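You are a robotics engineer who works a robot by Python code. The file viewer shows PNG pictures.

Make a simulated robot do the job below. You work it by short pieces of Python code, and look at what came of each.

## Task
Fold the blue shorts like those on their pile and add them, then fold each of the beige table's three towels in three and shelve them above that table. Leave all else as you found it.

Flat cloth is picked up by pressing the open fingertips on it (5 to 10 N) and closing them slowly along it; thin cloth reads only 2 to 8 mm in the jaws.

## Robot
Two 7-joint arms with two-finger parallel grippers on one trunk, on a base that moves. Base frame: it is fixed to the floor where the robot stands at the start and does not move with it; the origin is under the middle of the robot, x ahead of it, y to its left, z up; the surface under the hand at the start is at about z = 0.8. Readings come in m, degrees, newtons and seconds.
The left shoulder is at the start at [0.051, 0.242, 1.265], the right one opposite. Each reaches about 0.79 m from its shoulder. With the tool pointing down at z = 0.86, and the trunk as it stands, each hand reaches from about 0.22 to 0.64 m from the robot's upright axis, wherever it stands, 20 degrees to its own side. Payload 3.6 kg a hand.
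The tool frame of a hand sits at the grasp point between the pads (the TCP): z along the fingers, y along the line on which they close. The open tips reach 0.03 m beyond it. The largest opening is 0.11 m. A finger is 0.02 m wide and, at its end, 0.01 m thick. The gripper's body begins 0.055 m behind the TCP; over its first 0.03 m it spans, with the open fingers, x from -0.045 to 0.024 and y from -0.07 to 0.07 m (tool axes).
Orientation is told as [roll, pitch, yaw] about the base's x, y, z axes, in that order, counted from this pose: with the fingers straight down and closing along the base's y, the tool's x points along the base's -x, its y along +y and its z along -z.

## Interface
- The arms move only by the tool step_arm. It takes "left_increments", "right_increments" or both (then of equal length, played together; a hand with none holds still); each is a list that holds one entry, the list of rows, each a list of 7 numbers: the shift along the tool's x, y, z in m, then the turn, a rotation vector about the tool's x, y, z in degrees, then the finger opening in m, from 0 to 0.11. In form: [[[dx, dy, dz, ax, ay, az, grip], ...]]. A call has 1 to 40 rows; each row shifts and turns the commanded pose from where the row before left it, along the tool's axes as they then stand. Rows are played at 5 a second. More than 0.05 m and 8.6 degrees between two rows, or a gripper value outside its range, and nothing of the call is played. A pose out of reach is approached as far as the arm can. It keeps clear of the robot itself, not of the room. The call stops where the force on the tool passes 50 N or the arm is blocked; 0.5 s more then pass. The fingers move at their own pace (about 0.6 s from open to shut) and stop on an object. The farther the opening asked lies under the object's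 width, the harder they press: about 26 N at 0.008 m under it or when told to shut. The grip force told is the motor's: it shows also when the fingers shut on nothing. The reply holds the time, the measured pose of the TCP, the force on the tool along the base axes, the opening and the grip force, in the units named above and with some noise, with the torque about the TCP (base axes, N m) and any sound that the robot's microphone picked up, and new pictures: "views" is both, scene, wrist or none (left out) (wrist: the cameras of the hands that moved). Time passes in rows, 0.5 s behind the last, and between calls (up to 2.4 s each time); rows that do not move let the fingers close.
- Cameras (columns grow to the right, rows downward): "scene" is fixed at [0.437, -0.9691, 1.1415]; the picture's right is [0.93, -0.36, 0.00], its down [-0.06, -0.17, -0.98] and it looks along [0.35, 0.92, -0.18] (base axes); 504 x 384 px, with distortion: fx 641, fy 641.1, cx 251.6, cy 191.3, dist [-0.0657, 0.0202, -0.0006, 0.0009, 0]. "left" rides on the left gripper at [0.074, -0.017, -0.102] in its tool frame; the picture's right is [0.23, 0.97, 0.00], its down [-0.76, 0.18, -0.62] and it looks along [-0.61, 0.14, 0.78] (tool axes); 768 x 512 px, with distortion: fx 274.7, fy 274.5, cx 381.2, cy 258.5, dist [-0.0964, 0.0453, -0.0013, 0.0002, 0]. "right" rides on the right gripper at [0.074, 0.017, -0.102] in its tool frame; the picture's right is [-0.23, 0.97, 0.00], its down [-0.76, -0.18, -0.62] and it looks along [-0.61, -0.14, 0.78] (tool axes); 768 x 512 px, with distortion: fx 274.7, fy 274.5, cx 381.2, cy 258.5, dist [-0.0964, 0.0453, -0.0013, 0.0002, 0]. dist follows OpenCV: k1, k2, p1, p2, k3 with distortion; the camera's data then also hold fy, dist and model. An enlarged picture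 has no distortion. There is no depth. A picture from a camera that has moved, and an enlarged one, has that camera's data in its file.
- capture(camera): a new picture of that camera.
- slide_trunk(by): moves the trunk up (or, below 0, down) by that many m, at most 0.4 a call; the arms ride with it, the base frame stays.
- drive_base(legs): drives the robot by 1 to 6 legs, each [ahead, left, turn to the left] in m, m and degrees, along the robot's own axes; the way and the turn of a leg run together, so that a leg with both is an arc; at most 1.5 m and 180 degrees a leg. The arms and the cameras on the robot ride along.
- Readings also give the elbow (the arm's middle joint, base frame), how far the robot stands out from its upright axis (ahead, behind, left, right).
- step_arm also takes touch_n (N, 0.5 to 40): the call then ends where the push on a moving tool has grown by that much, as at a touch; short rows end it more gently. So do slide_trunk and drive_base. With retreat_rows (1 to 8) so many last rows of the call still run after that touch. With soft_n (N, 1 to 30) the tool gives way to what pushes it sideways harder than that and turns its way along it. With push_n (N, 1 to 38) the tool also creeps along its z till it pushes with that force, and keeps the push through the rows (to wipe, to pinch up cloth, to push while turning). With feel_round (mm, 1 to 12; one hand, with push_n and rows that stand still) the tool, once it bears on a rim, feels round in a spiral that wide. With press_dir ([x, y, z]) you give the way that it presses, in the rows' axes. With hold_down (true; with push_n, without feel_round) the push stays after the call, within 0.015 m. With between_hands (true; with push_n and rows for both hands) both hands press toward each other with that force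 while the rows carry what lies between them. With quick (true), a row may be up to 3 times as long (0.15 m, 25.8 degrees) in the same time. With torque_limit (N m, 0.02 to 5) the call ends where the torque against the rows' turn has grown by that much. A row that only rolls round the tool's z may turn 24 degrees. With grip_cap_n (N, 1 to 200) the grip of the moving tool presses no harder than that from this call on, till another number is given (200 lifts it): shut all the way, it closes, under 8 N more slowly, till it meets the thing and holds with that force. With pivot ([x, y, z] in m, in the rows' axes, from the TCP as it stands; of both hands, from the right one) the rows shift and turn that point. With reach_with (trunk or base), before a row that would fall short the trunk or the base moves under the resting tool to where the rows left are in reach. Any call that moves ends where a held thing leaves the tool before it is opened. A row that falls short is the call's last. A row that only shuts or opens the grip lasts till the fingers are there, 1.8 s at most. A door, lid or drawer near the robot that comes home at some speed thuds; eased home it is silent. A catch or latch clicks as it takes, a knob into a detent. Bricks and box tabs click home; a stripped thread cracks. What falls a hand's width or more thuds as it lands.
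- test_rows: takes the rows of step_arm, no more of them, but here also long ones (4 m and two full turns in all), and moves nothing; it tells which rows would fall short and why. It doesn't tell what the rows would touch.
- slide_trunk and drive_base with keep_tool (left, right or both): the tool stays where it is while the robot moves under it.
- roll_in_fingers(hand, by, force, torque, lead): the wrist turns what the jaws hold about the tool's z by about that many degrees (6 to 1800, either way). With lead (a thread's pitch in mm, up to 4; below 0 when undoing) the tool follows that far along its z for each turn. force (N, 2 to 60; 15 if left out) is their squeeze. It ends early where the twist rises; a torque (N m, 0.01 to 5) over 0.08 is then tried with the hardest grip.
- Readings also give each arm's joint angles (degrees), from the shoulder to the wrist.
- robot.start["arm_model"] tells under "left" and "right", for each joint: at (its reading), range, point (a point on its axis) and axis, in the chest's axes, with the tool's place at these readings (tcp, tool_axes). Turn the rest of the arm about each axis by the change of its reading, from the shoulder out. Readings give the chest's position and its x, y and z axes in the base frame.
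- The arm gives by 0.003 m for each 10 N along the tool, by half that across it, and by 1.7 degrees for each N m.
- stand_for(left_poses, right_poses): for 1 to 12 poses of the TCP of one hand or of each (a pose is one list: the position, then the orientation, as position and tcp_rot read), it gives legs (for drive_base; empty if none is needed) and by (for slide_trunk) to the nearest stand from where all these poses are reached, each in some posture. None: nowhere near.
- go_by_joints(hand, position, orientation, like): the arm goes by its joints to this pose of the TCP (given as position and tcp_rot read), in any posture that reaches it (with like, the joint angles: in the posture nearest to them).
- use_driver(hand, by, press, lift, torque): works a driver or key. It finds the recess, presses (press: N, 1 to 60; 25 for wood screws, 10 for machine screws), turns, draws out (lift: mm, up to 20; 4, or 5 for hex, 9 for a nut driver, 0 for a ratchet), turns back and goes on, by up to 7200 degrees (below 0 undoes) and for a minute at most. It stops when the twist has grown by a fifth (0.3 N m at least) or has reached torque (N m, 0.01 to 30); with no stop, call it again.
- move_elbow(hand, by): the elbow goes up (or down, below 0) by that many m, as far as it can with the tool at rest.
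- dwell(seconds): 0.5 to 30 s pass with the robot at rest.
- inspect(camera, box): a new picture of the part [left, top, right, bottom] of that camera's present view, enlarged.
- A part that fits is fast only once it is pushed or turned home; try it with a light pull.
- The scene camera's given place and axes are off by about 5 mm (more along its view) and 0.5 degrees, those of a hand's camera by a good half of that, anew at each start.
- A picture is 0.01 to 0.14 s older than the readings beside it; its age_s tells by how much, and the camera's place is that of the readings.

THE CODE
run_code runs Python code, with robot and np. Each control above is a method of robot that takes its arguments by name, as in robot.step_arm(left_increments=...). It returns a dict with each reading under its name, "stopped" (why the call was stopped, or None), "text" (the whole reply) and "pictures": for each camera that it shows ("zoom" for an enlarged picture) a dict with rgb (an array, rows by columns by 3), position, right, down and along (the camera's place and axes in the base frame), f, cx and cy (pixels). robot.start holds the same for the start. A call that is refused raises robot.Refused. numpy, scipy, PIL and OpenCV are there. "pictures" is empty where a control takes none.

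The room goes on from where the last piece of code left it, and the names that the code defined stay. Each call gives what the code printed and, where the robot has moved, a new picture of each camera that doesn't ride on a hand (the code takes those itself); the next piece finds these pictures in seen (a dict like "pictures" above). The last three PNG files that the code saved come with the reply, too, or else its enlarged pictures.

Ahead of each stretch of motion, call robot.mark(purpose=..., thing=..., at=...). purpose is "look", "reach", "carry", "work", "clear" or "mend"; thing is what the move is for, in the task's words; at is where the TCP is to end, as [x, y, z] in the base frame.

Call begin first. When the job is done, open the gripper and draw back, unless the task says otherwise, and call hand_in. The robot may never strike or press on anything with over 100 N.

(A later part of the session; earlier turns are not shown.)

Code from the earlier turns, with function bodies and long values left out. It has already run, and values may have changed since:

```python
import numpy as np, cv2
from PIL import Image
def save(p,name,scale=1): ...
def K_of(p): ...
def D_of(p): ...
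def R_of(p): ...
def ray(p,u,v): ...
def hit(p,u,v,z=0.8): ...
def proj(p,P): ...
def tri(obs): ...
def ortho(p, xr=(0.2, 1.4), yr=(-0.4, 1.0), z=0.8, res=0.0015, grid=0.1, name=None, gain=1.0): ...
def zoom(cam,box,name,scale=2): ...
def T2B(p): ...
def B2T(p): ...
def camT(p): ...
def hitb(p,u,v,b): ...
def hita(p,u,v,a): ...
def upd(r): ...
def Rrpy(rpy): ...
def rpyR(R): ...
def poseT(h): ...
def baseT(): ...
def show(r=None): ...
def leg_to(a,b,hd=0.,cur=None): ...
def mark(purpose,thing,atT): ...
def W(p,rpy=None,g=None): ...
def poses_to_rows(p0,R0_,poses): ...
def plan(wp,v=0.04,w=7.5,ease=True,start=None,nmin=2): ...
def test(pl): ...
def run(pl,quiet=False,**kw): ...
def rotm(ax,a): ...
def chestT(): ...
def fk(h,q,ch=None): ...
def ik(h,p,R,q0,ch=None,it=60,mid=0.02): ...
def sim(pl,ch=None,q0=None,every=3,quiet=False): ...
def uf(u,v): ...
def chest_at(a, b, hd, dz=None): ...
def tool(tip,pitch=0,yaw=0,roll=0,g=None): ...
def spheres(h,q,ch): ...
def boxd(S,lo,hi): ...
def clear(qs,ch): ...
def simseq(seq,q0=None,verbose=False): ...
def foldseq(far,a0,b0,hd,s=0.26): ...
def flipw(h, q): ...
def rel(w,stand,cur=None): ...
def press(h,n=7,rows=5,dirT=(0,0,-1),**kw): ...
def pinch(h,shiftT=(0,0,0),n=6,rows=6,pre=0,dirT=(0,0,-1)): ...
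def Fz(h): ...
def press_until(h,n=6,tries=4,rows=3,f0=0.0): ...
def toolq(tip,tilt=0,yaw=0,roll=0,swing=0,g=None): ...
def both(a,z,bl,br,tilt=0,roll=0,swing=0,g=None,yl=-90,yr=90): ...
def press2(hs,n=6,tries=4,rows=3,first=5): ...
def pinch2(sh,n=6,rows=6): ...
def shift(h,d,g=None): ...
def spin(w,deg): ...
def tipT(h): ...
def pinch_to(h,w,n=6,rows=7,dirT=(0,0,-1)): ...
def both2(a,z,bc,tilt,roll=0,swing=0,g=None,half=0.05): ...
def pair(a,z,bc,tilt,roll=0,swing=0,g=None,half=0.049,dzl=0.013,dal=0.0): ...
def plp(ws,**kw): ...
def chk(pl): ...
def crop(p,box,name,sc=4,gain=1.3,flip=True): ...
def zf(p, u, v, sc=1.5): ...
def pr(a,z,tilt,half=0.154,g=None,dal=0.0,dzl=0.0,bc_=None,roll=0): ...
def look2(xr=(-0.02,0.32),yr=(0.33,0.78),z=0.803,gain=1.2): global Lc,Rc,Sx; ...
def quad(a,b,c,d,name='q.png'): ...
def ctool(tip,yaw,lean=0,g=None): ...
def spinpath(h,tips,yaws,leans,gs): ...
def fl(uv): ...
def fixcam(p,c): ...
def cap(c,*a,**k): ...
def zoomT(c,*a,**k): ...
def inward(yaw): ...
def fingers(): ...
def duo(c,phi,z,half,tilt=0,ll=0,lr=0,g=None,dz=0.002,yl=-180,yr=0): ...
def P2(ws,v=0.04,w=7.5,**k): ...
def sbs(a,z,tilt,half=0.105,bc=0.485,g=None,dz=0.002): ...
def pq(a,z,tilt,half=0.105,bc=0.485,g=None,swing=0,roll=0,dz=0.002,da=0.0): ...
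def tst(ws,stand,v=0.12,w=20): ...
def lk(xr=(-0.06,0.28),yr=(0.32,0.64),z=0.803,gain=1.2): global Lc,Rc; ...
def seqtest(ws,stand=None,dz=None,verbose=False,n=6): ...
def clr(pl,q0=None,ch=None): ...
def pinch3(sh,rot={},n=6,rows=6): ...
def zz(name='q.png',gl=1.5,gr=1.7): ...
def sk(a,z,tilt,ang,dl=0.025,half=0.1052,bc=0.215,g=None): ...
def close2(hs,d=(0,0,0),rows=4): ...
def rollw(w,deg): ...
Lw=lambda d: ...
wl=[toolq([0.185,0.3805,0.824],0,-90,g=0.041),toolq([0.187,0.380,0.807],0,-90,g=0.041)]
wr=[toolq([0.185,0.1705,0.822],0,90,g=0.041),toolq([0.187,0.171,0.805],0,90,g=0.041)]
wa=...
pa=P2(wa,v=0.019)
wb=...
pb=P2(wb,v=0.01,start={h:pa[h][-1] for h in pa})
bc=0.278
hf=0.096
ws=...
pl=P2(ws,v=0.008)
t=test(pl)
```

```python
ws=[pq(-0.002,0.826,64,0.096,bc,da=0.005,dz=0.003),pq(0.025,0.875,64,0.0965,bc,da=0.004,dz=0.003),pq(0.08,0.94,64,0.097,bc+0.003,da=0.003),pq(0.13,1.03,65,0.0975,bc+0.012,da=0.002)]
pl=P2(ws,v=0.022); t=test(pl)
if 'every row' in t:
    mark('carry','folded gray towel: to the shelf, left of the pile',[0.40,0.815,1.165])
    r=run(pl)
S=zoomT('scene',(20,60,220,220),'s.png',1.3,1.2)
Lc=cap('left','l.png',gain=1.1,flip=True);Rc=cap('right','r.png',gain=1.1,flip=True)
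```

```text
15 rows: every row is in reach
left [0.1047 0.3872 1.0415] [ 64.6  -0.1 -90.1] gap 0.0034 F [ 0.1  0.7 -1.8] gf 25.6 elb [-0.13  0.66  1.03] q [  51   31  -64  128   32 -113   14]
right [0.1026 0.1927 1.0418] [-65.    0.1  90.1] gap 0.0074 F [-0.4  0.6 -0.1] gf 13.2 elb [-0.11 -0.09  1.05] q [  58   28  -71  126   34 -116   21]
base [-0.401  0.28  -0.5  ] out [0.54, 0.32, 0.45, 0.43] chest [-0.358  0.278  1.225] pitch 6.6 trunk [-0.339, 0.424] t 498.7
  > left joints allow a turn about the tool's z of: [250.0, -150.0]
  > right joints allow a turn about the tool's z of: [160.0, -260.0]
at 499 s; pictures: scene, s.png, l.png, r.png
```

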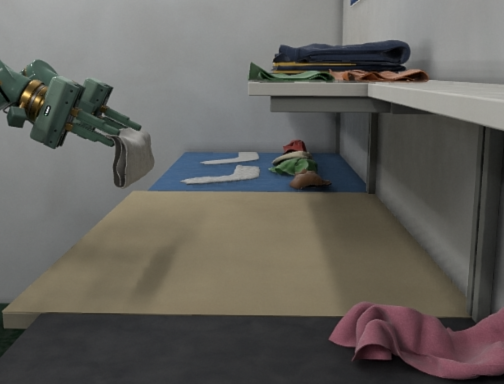

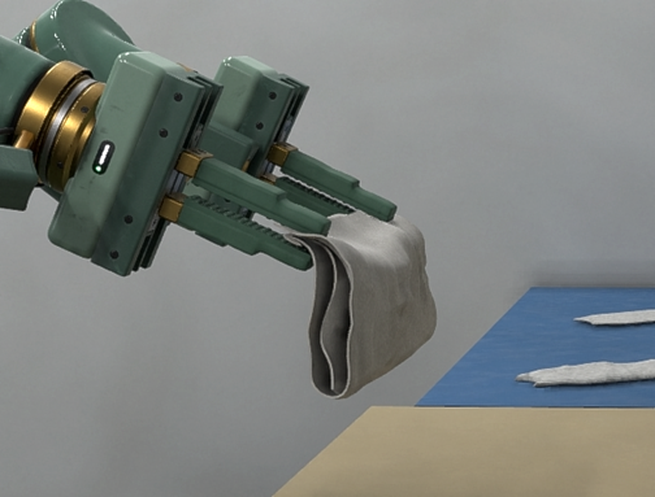

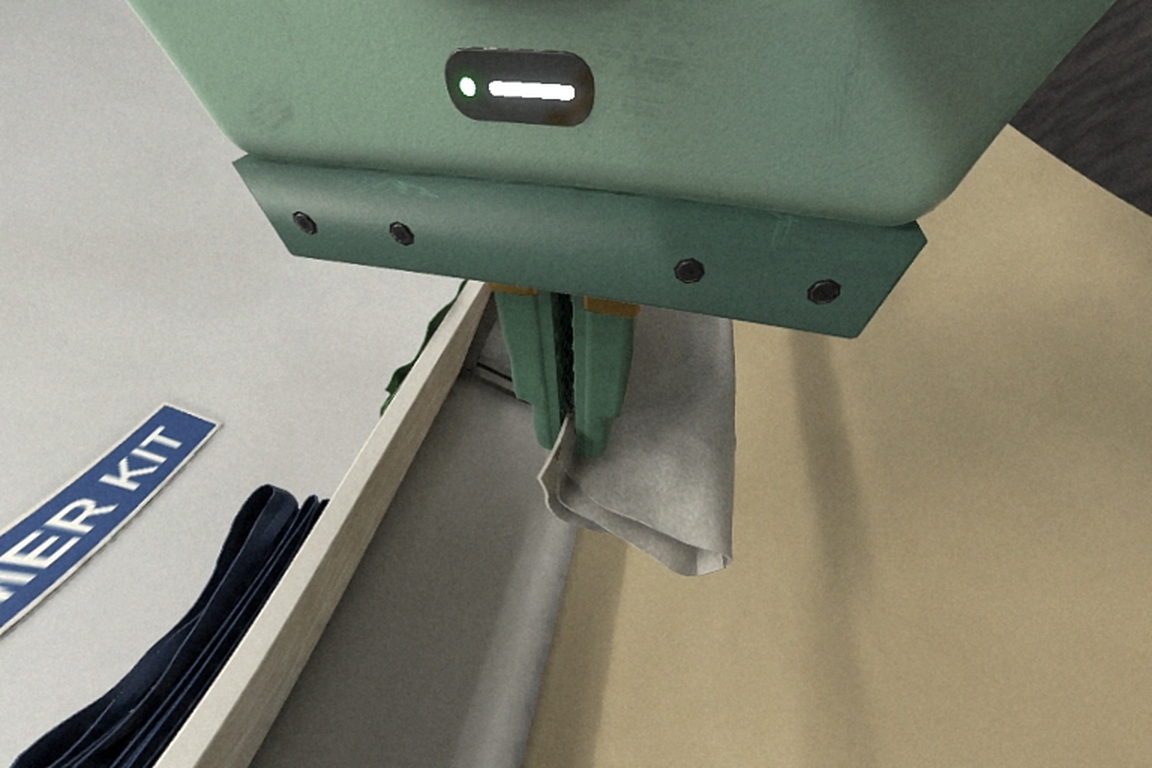

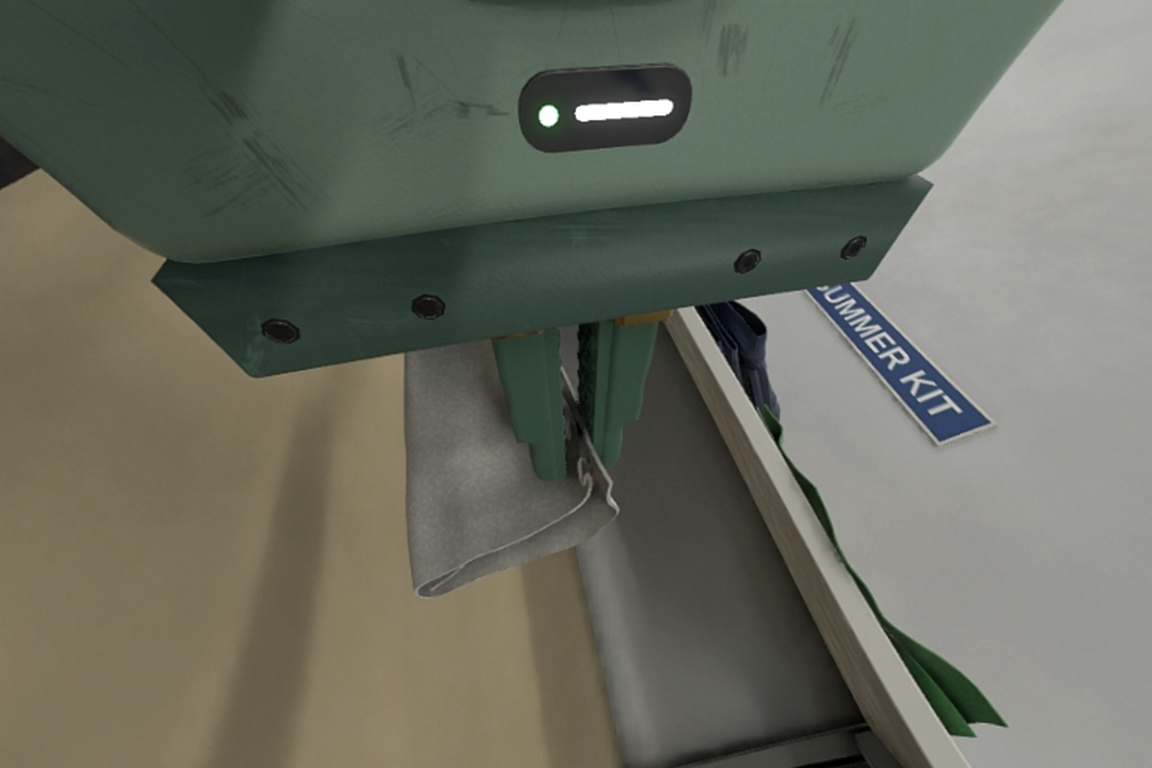

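```python
stand=(-0.265,0.79,0); hf=0.0975
tgt=pq(0.315,1.252,68,hf,0.812,da=0.004)
w1={h:rel(tgt[h],stand) for h in tgt}
pl=P2([w1],v=0.04); t=test(pl); chk(pl)
if 'every row' in t:
    mark('carry','folded gray towel: to the shelf, left of the pile',[0.38,0.812,1.163])
    r=run(pl,quiet=True)
    r=upd(robot.drive_base(legs=[leg_to(*stand)])); show(r)
lk(xr=(0.30,0.72),yr=(0.58,1.04),z=1.127,gain=1.0)
```

```text
8 rows: every row is in reach
{'err': 0.0, 'ang': 0.001, 'arms': 0.103, 'shelf': 0.224, 'table': 0.217, 'elbow': 115.648, 'lim': 15.499}
left [0.2903 0.9104 1.2641] [ 68.    0.1 -89.8] gap 0.0034 F [ 0.3  0.4 -1.5] gf 26.0 elb [0.09 1.12 1.13] q [  76   19  -42  119   65 -134    8]
right [0.2874 0.7152 1.2615] [-68.1  -0.   89.8] gap 0.0074 F [-0.5  0.5  0.2] gf 13.0 elb [0.1  0.49 1.15] q [  79   14  -48  116   65 -138   15]
base [-0.26   0.789  0.3  ] out [0.58, 0.32, 0.4, 0.36] chest [-0.22   0.79   1.226] pitch 6.6 trunk [-0.339, 0.424] t 504.7
at 505 s; pictures: scene, o.png, h.png
```

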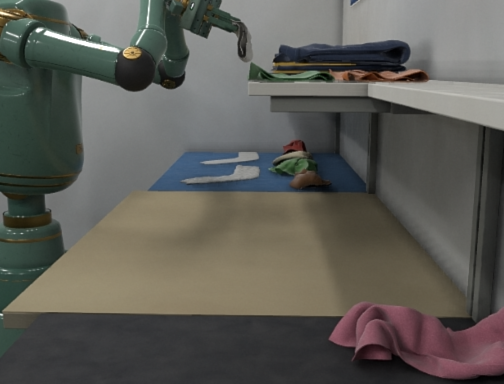

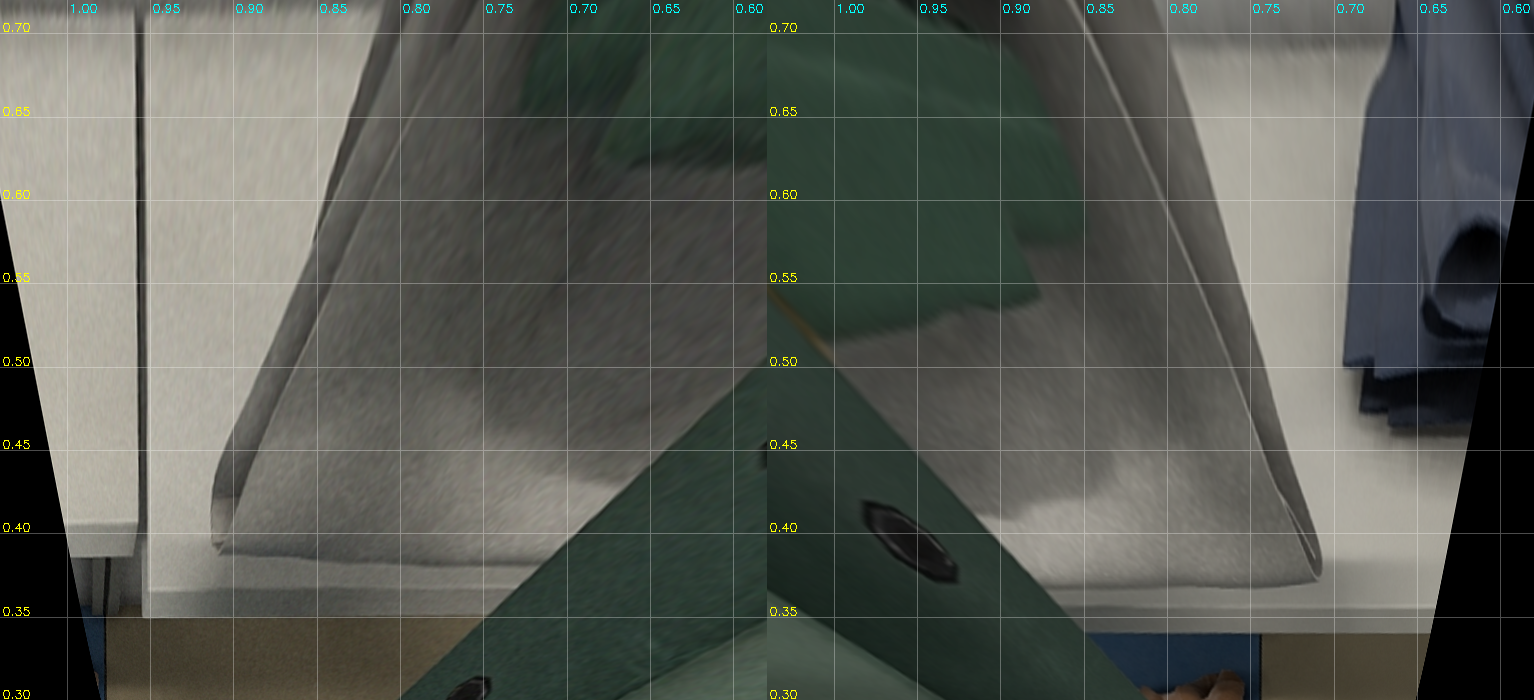

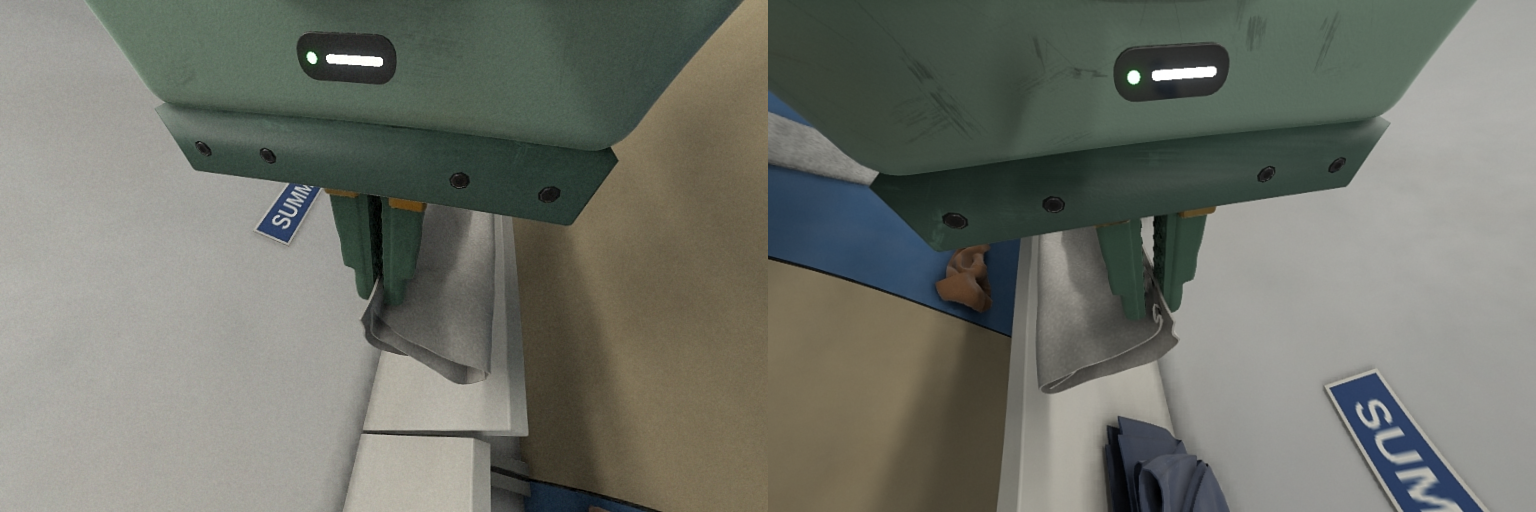

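```python
da=0.006; bs=0.814
lay=[pq(0.42,1.245,72,hf,bs,da=da),pq(0.474,1.232,75,hf,bs,da=da),pq(0.474,1.213,74,hf,bs,da=da),pq(0.455,1.192,69,hf,bs,da=da),pq(0.428,1.166,63,hf,bs,da=da,dz=0.002),pq(0.402,1.1475,58,hf,bs,da=da,dz=0.002)]
pa=P2(lay[:2],v=0.035); pb=P2(lay[2:],v=0.016,start={h:pa[h][-1] for h in pa})
pl={h:pa[h]+pb[h] for h in pa}; t=test(pl); w_=chk(pl)
if 'every row' in t and w_['shelf']>0.015:
    r=run(pl)
lk(xr=(0.33,0.62),yr=(0.62,1.0),z=1.132,gain=1.0)
```

```text
16 rows: every row is in reach
{'err': 0.0, 'ang': 0.0, 'arms': 0.102, 'shelf': 0.026, 'table': 0.275, 'elbow': 81.802, 'lim': 27.804}
left [0.3793 0.9124 1.1648] [ 58.   -0.1 -90.1] gap 0.0034 F [ 0.1  0.5 -1.5] gf 25.9 elb [0.08 1.12 1.12] q [  73   21  -50   98   54 -106   -7]
right [0.3735 0.7172 1.1625] [-57.9  -0.2  90.2] gap 0.0072 F [-0.   0.9  0.3] gf 13.5 elb [0.09 0.48 1.13] q [  77   16  -56   96   54 -108    0]
base [-0.26   0.789  0.3  ] out [0.67, 0.32, 0.4, 0.38] chest [-0.219  0.791  1.225] pitch 6.6 trunk [-0.339, 0.424] t 508.5
  > left joints allow a turn about the tool's z of: [180.0, -230.0]
  > right joints allow a turn about the tool's z of: [220.0, -190.0]
at 509 s; pictures: scene, o.png, h.png
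```

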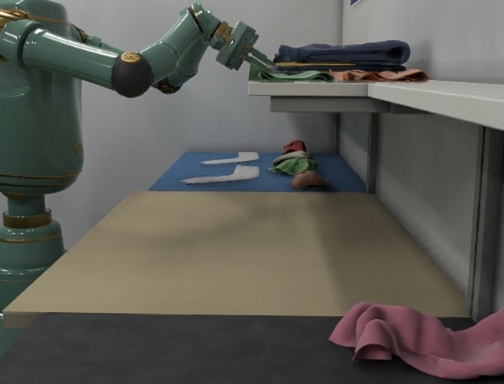

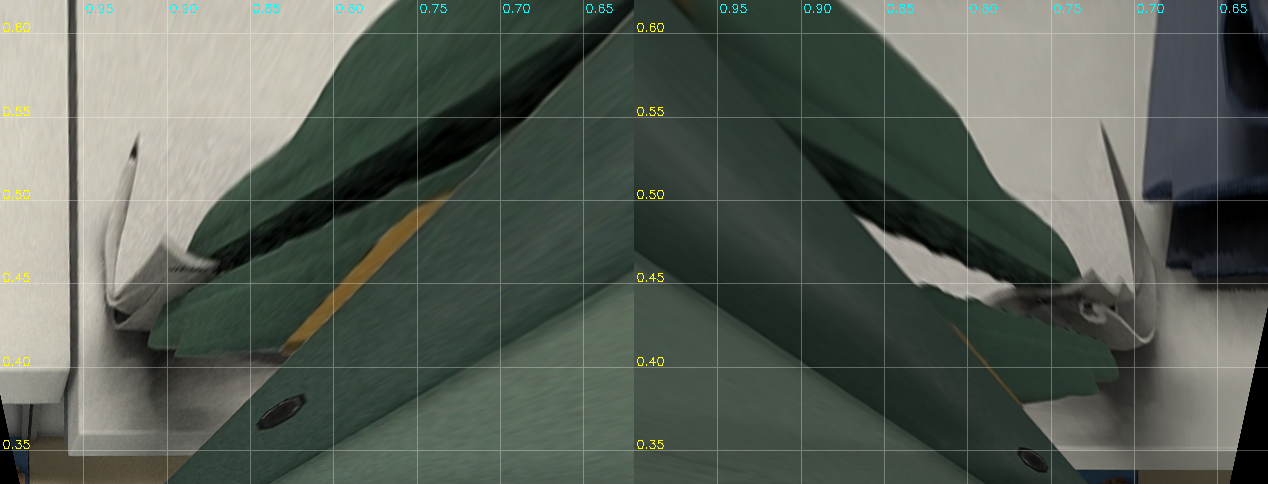

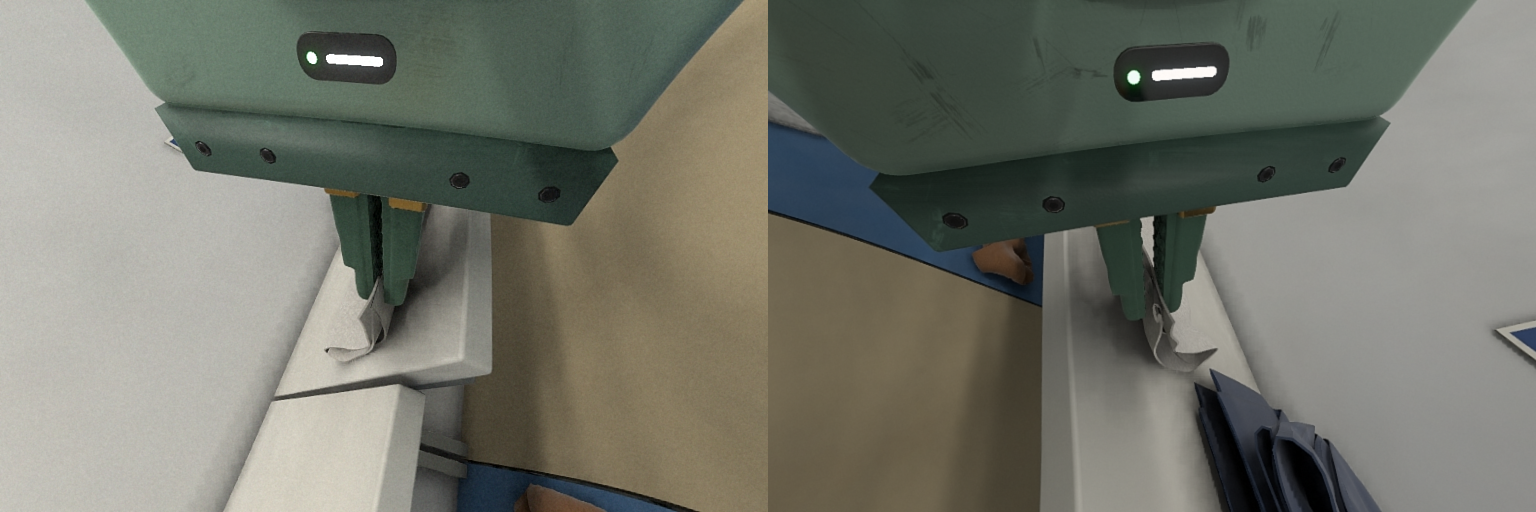

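```python
Zl=zoomT('left',(350,110,490,250),'l.png',1.3,1.1,True)
Zr=zoomT('right',(270,110,420,250),'r.png',1.3,1.1,True)
```

```text
at 509 s; pictures: l.png, r.png
```

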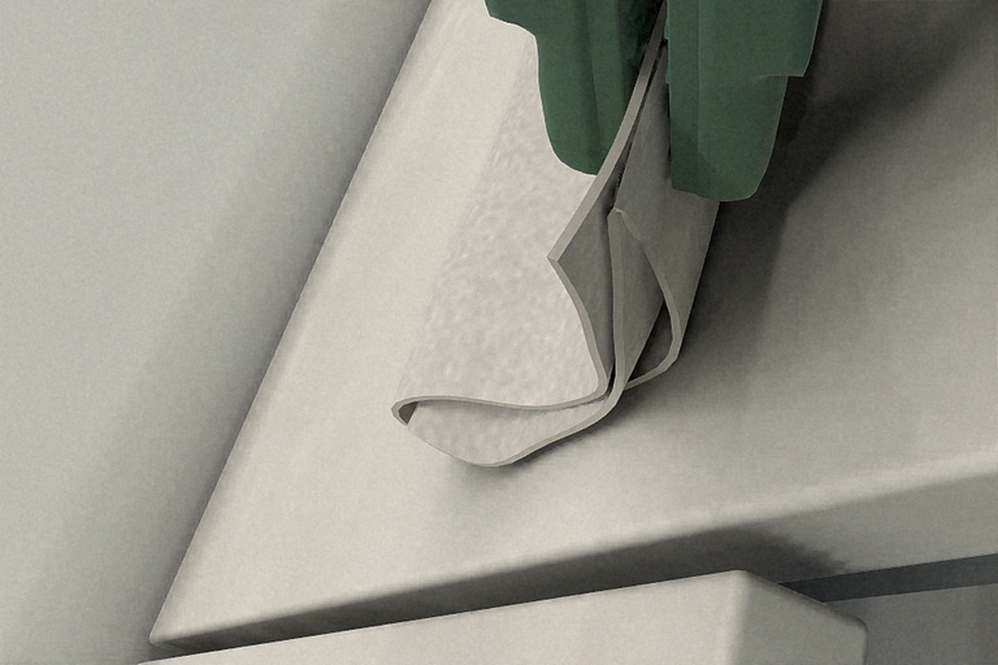

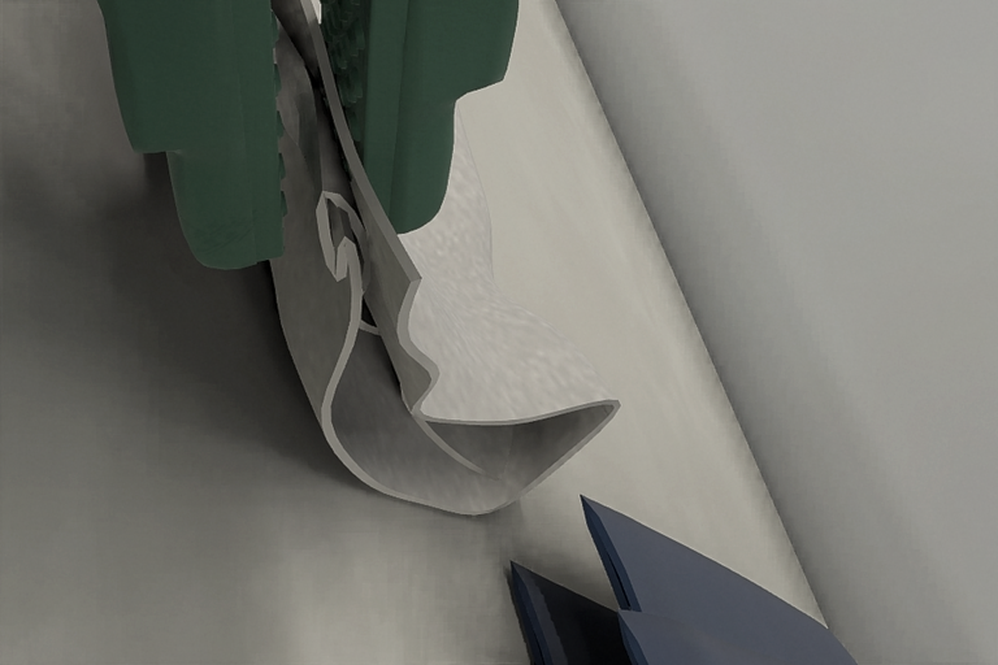

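```python
ws=[pq(0.401,1.155,57,hf,bs,g=0.019,da=da,dz=0.002),pq(0.380,1.154,57,hf,bs,g=0.024,da=da,dz=0.002),pq(0.352,1.159,56,hf,bs,g=0.03,da=da,dz=0.002)]
pa=P2(ws,v=0.009)
wb=[pq(0.32,1.20,45,hf+0.004,bs,g=0.036,da=da),pq(0.30,1.25,32,hf+0.008,bs,g=0.04,da=da)]
pb=P2(wb,v=0.03,start={h:pa[h][-1] for h in pa})
pl={h:pa[h]+pb[h] for h in pa}; t=test(pl); chk(pl)
if 'every row' in t:
    mark('clear','folded gray towel on the shelf',[0.284,bs,1.275])
    r=run(pl)
lk(xr=(0.33,0.62),yr=(0.62,1.0),z=1.134,gain=1.0)
```

```text
15 rows: every row is in reach
{'err': 0.0, 'ang': 0.0, 'arms': 0.103, 'shelf': 0.031, 'table': 0.275, 'elbow': 90.776, 'lim': 30.06}
left [0.2872 0.9197 1.2758] [ 32.2   0.2 -89.9] gap 0.0394 F [ 0.4  0.3 -0.8] gf 0.1 elb [0.09 1.14 1.27] q [ 104   24  -59   93  122 -142   23]
right [0.2807 0.7095 1.2748] [-32.2   0.1  89.7] gap 0.0398 F [-0.1  0.6  0.5] gf 0.1 elb [0.1  0.48 1.29] q [ 106   18  -62   91  122 -141   28]
base [-0.26   0.789  0.3  ] out [0.59, 0.32, 0.42, 0.39] chest [-0.22   0.791  1.225] pitch 6.6 trunk [-0.339, 0.424] t 512.2
  > left joints allow a turn about the tool's z of: [210.0, -200.0]
  > right joints allow a turn about the tool's z of: [190.0, -210.0]
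at 512 s; pictures: scene, o.png, h.png
```

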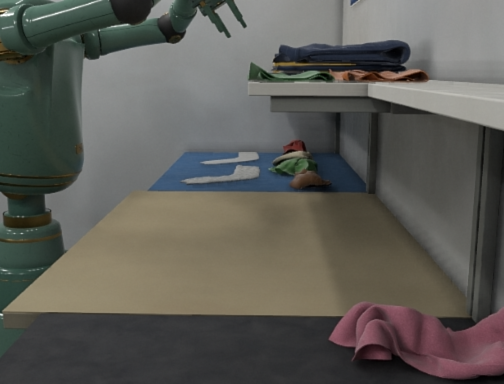

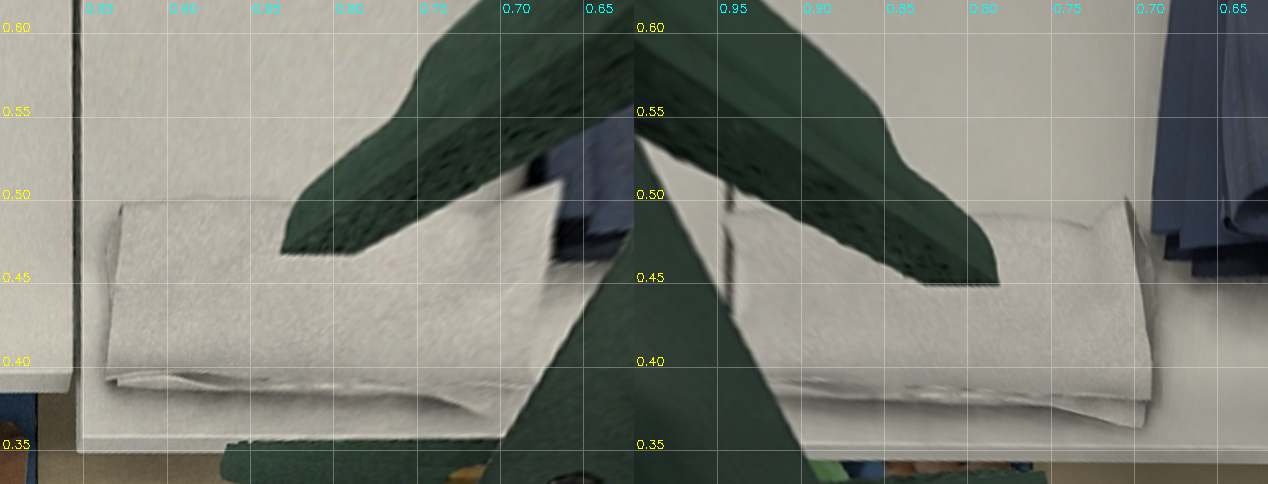

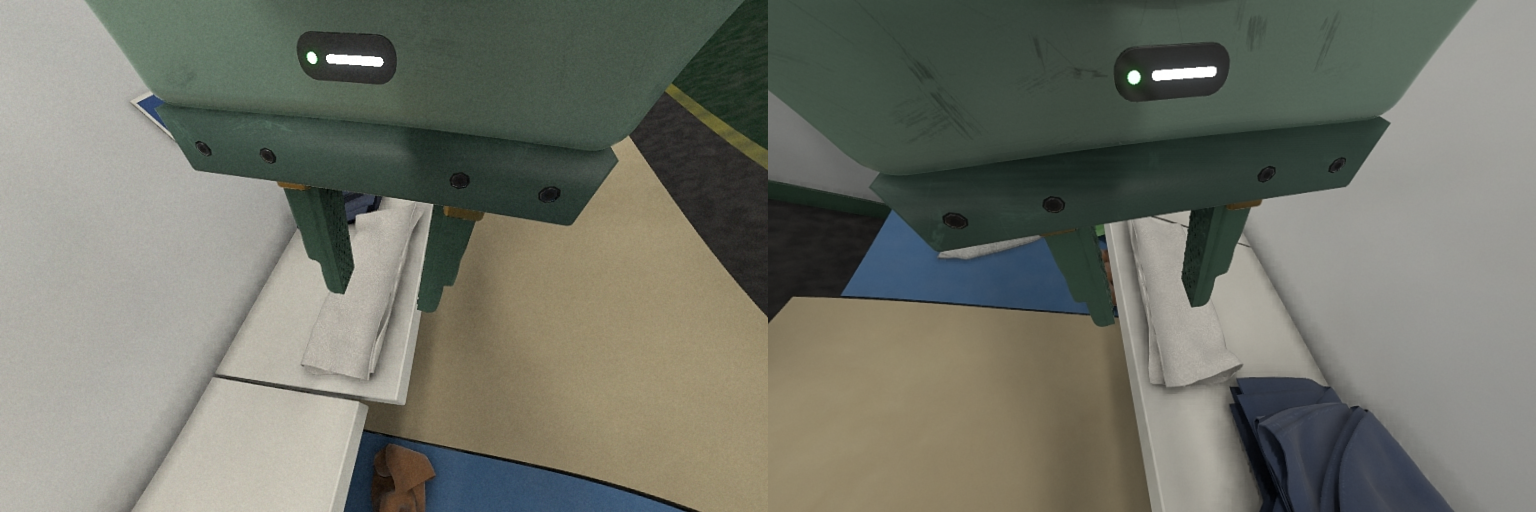

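```python
S=zoomT('scene',(235,15,445,125),'s.png',2.0,1.15)
Zr=zoomT('right',(60,0,440,200),'r.png',1.4,1.15,True)
s0=np.asarray(robot.start['pictures']['scene']['rgb']); s1=np.asarray(cap('scene')['rgb'])
d=np.abs(s0.astype(int)-s1.astype(int)).max(2)
im=np.hstack([s0,s1,np.repeat(np.clip(d*3,0,255).astype(np.uint8)[...,None],3,2)])
Image.fromarray(im).save('d.png')
```

```text
at 512 s; pictures: s.png, r.png, d.png
```

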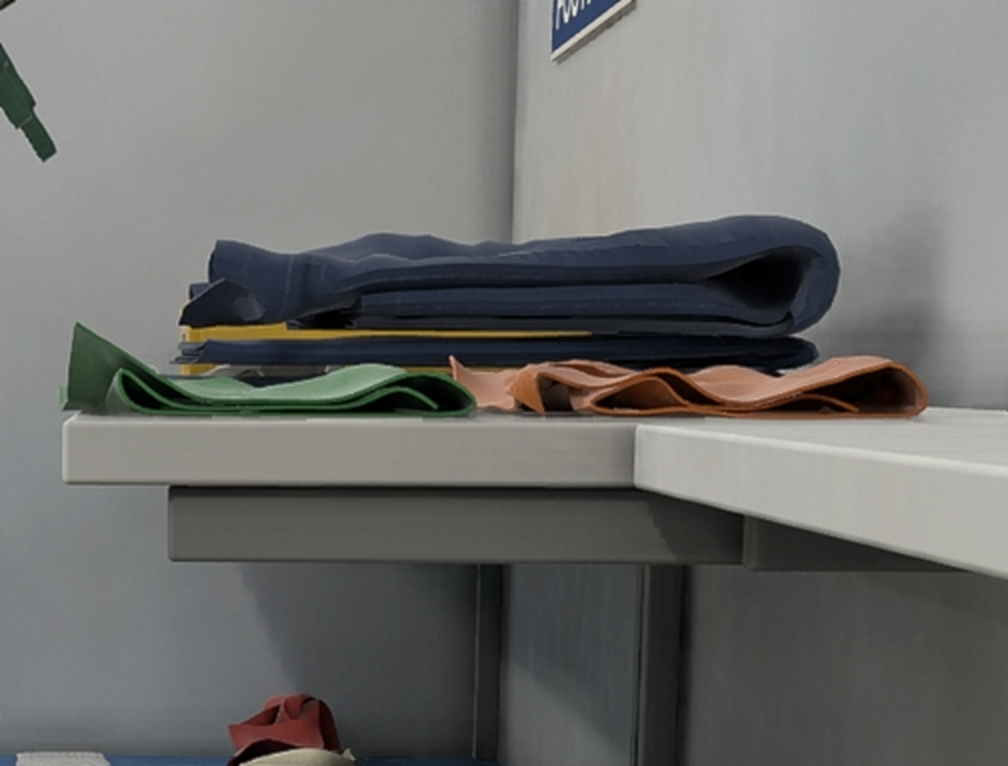

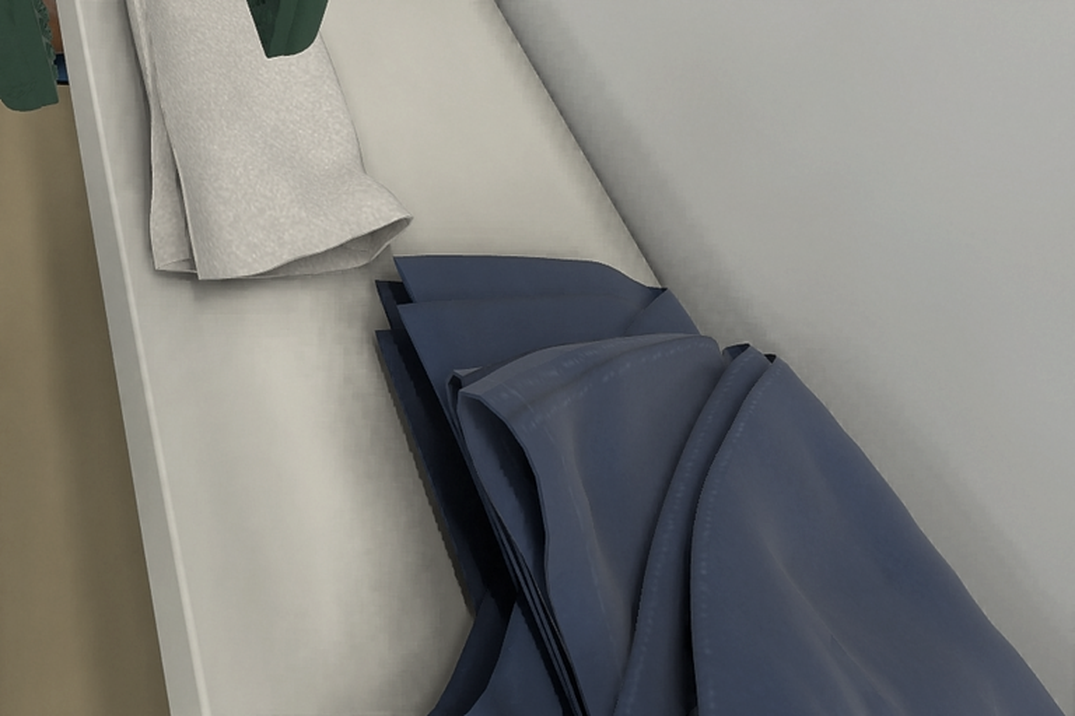

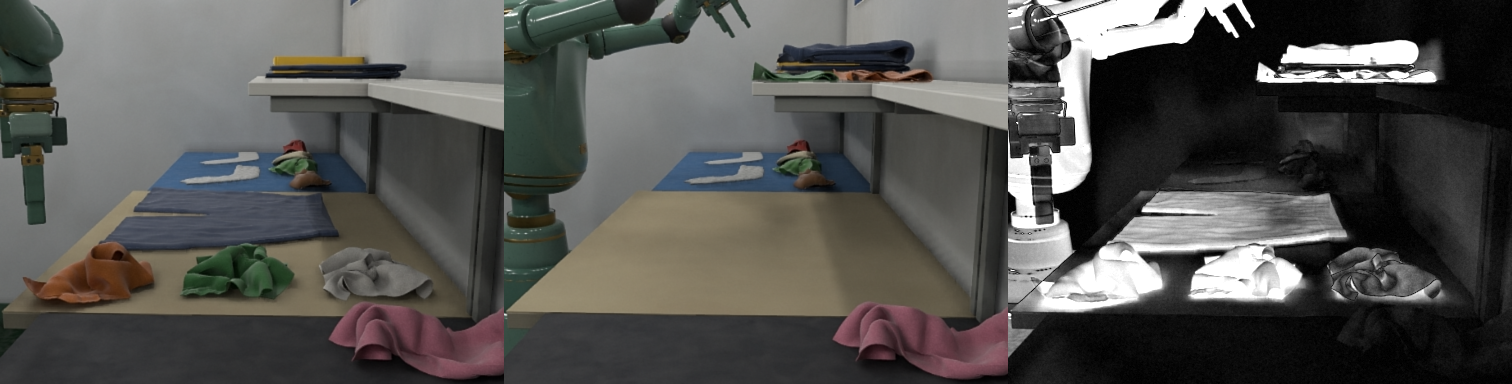

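Request:
hand_in()

```text
Handed in.
```

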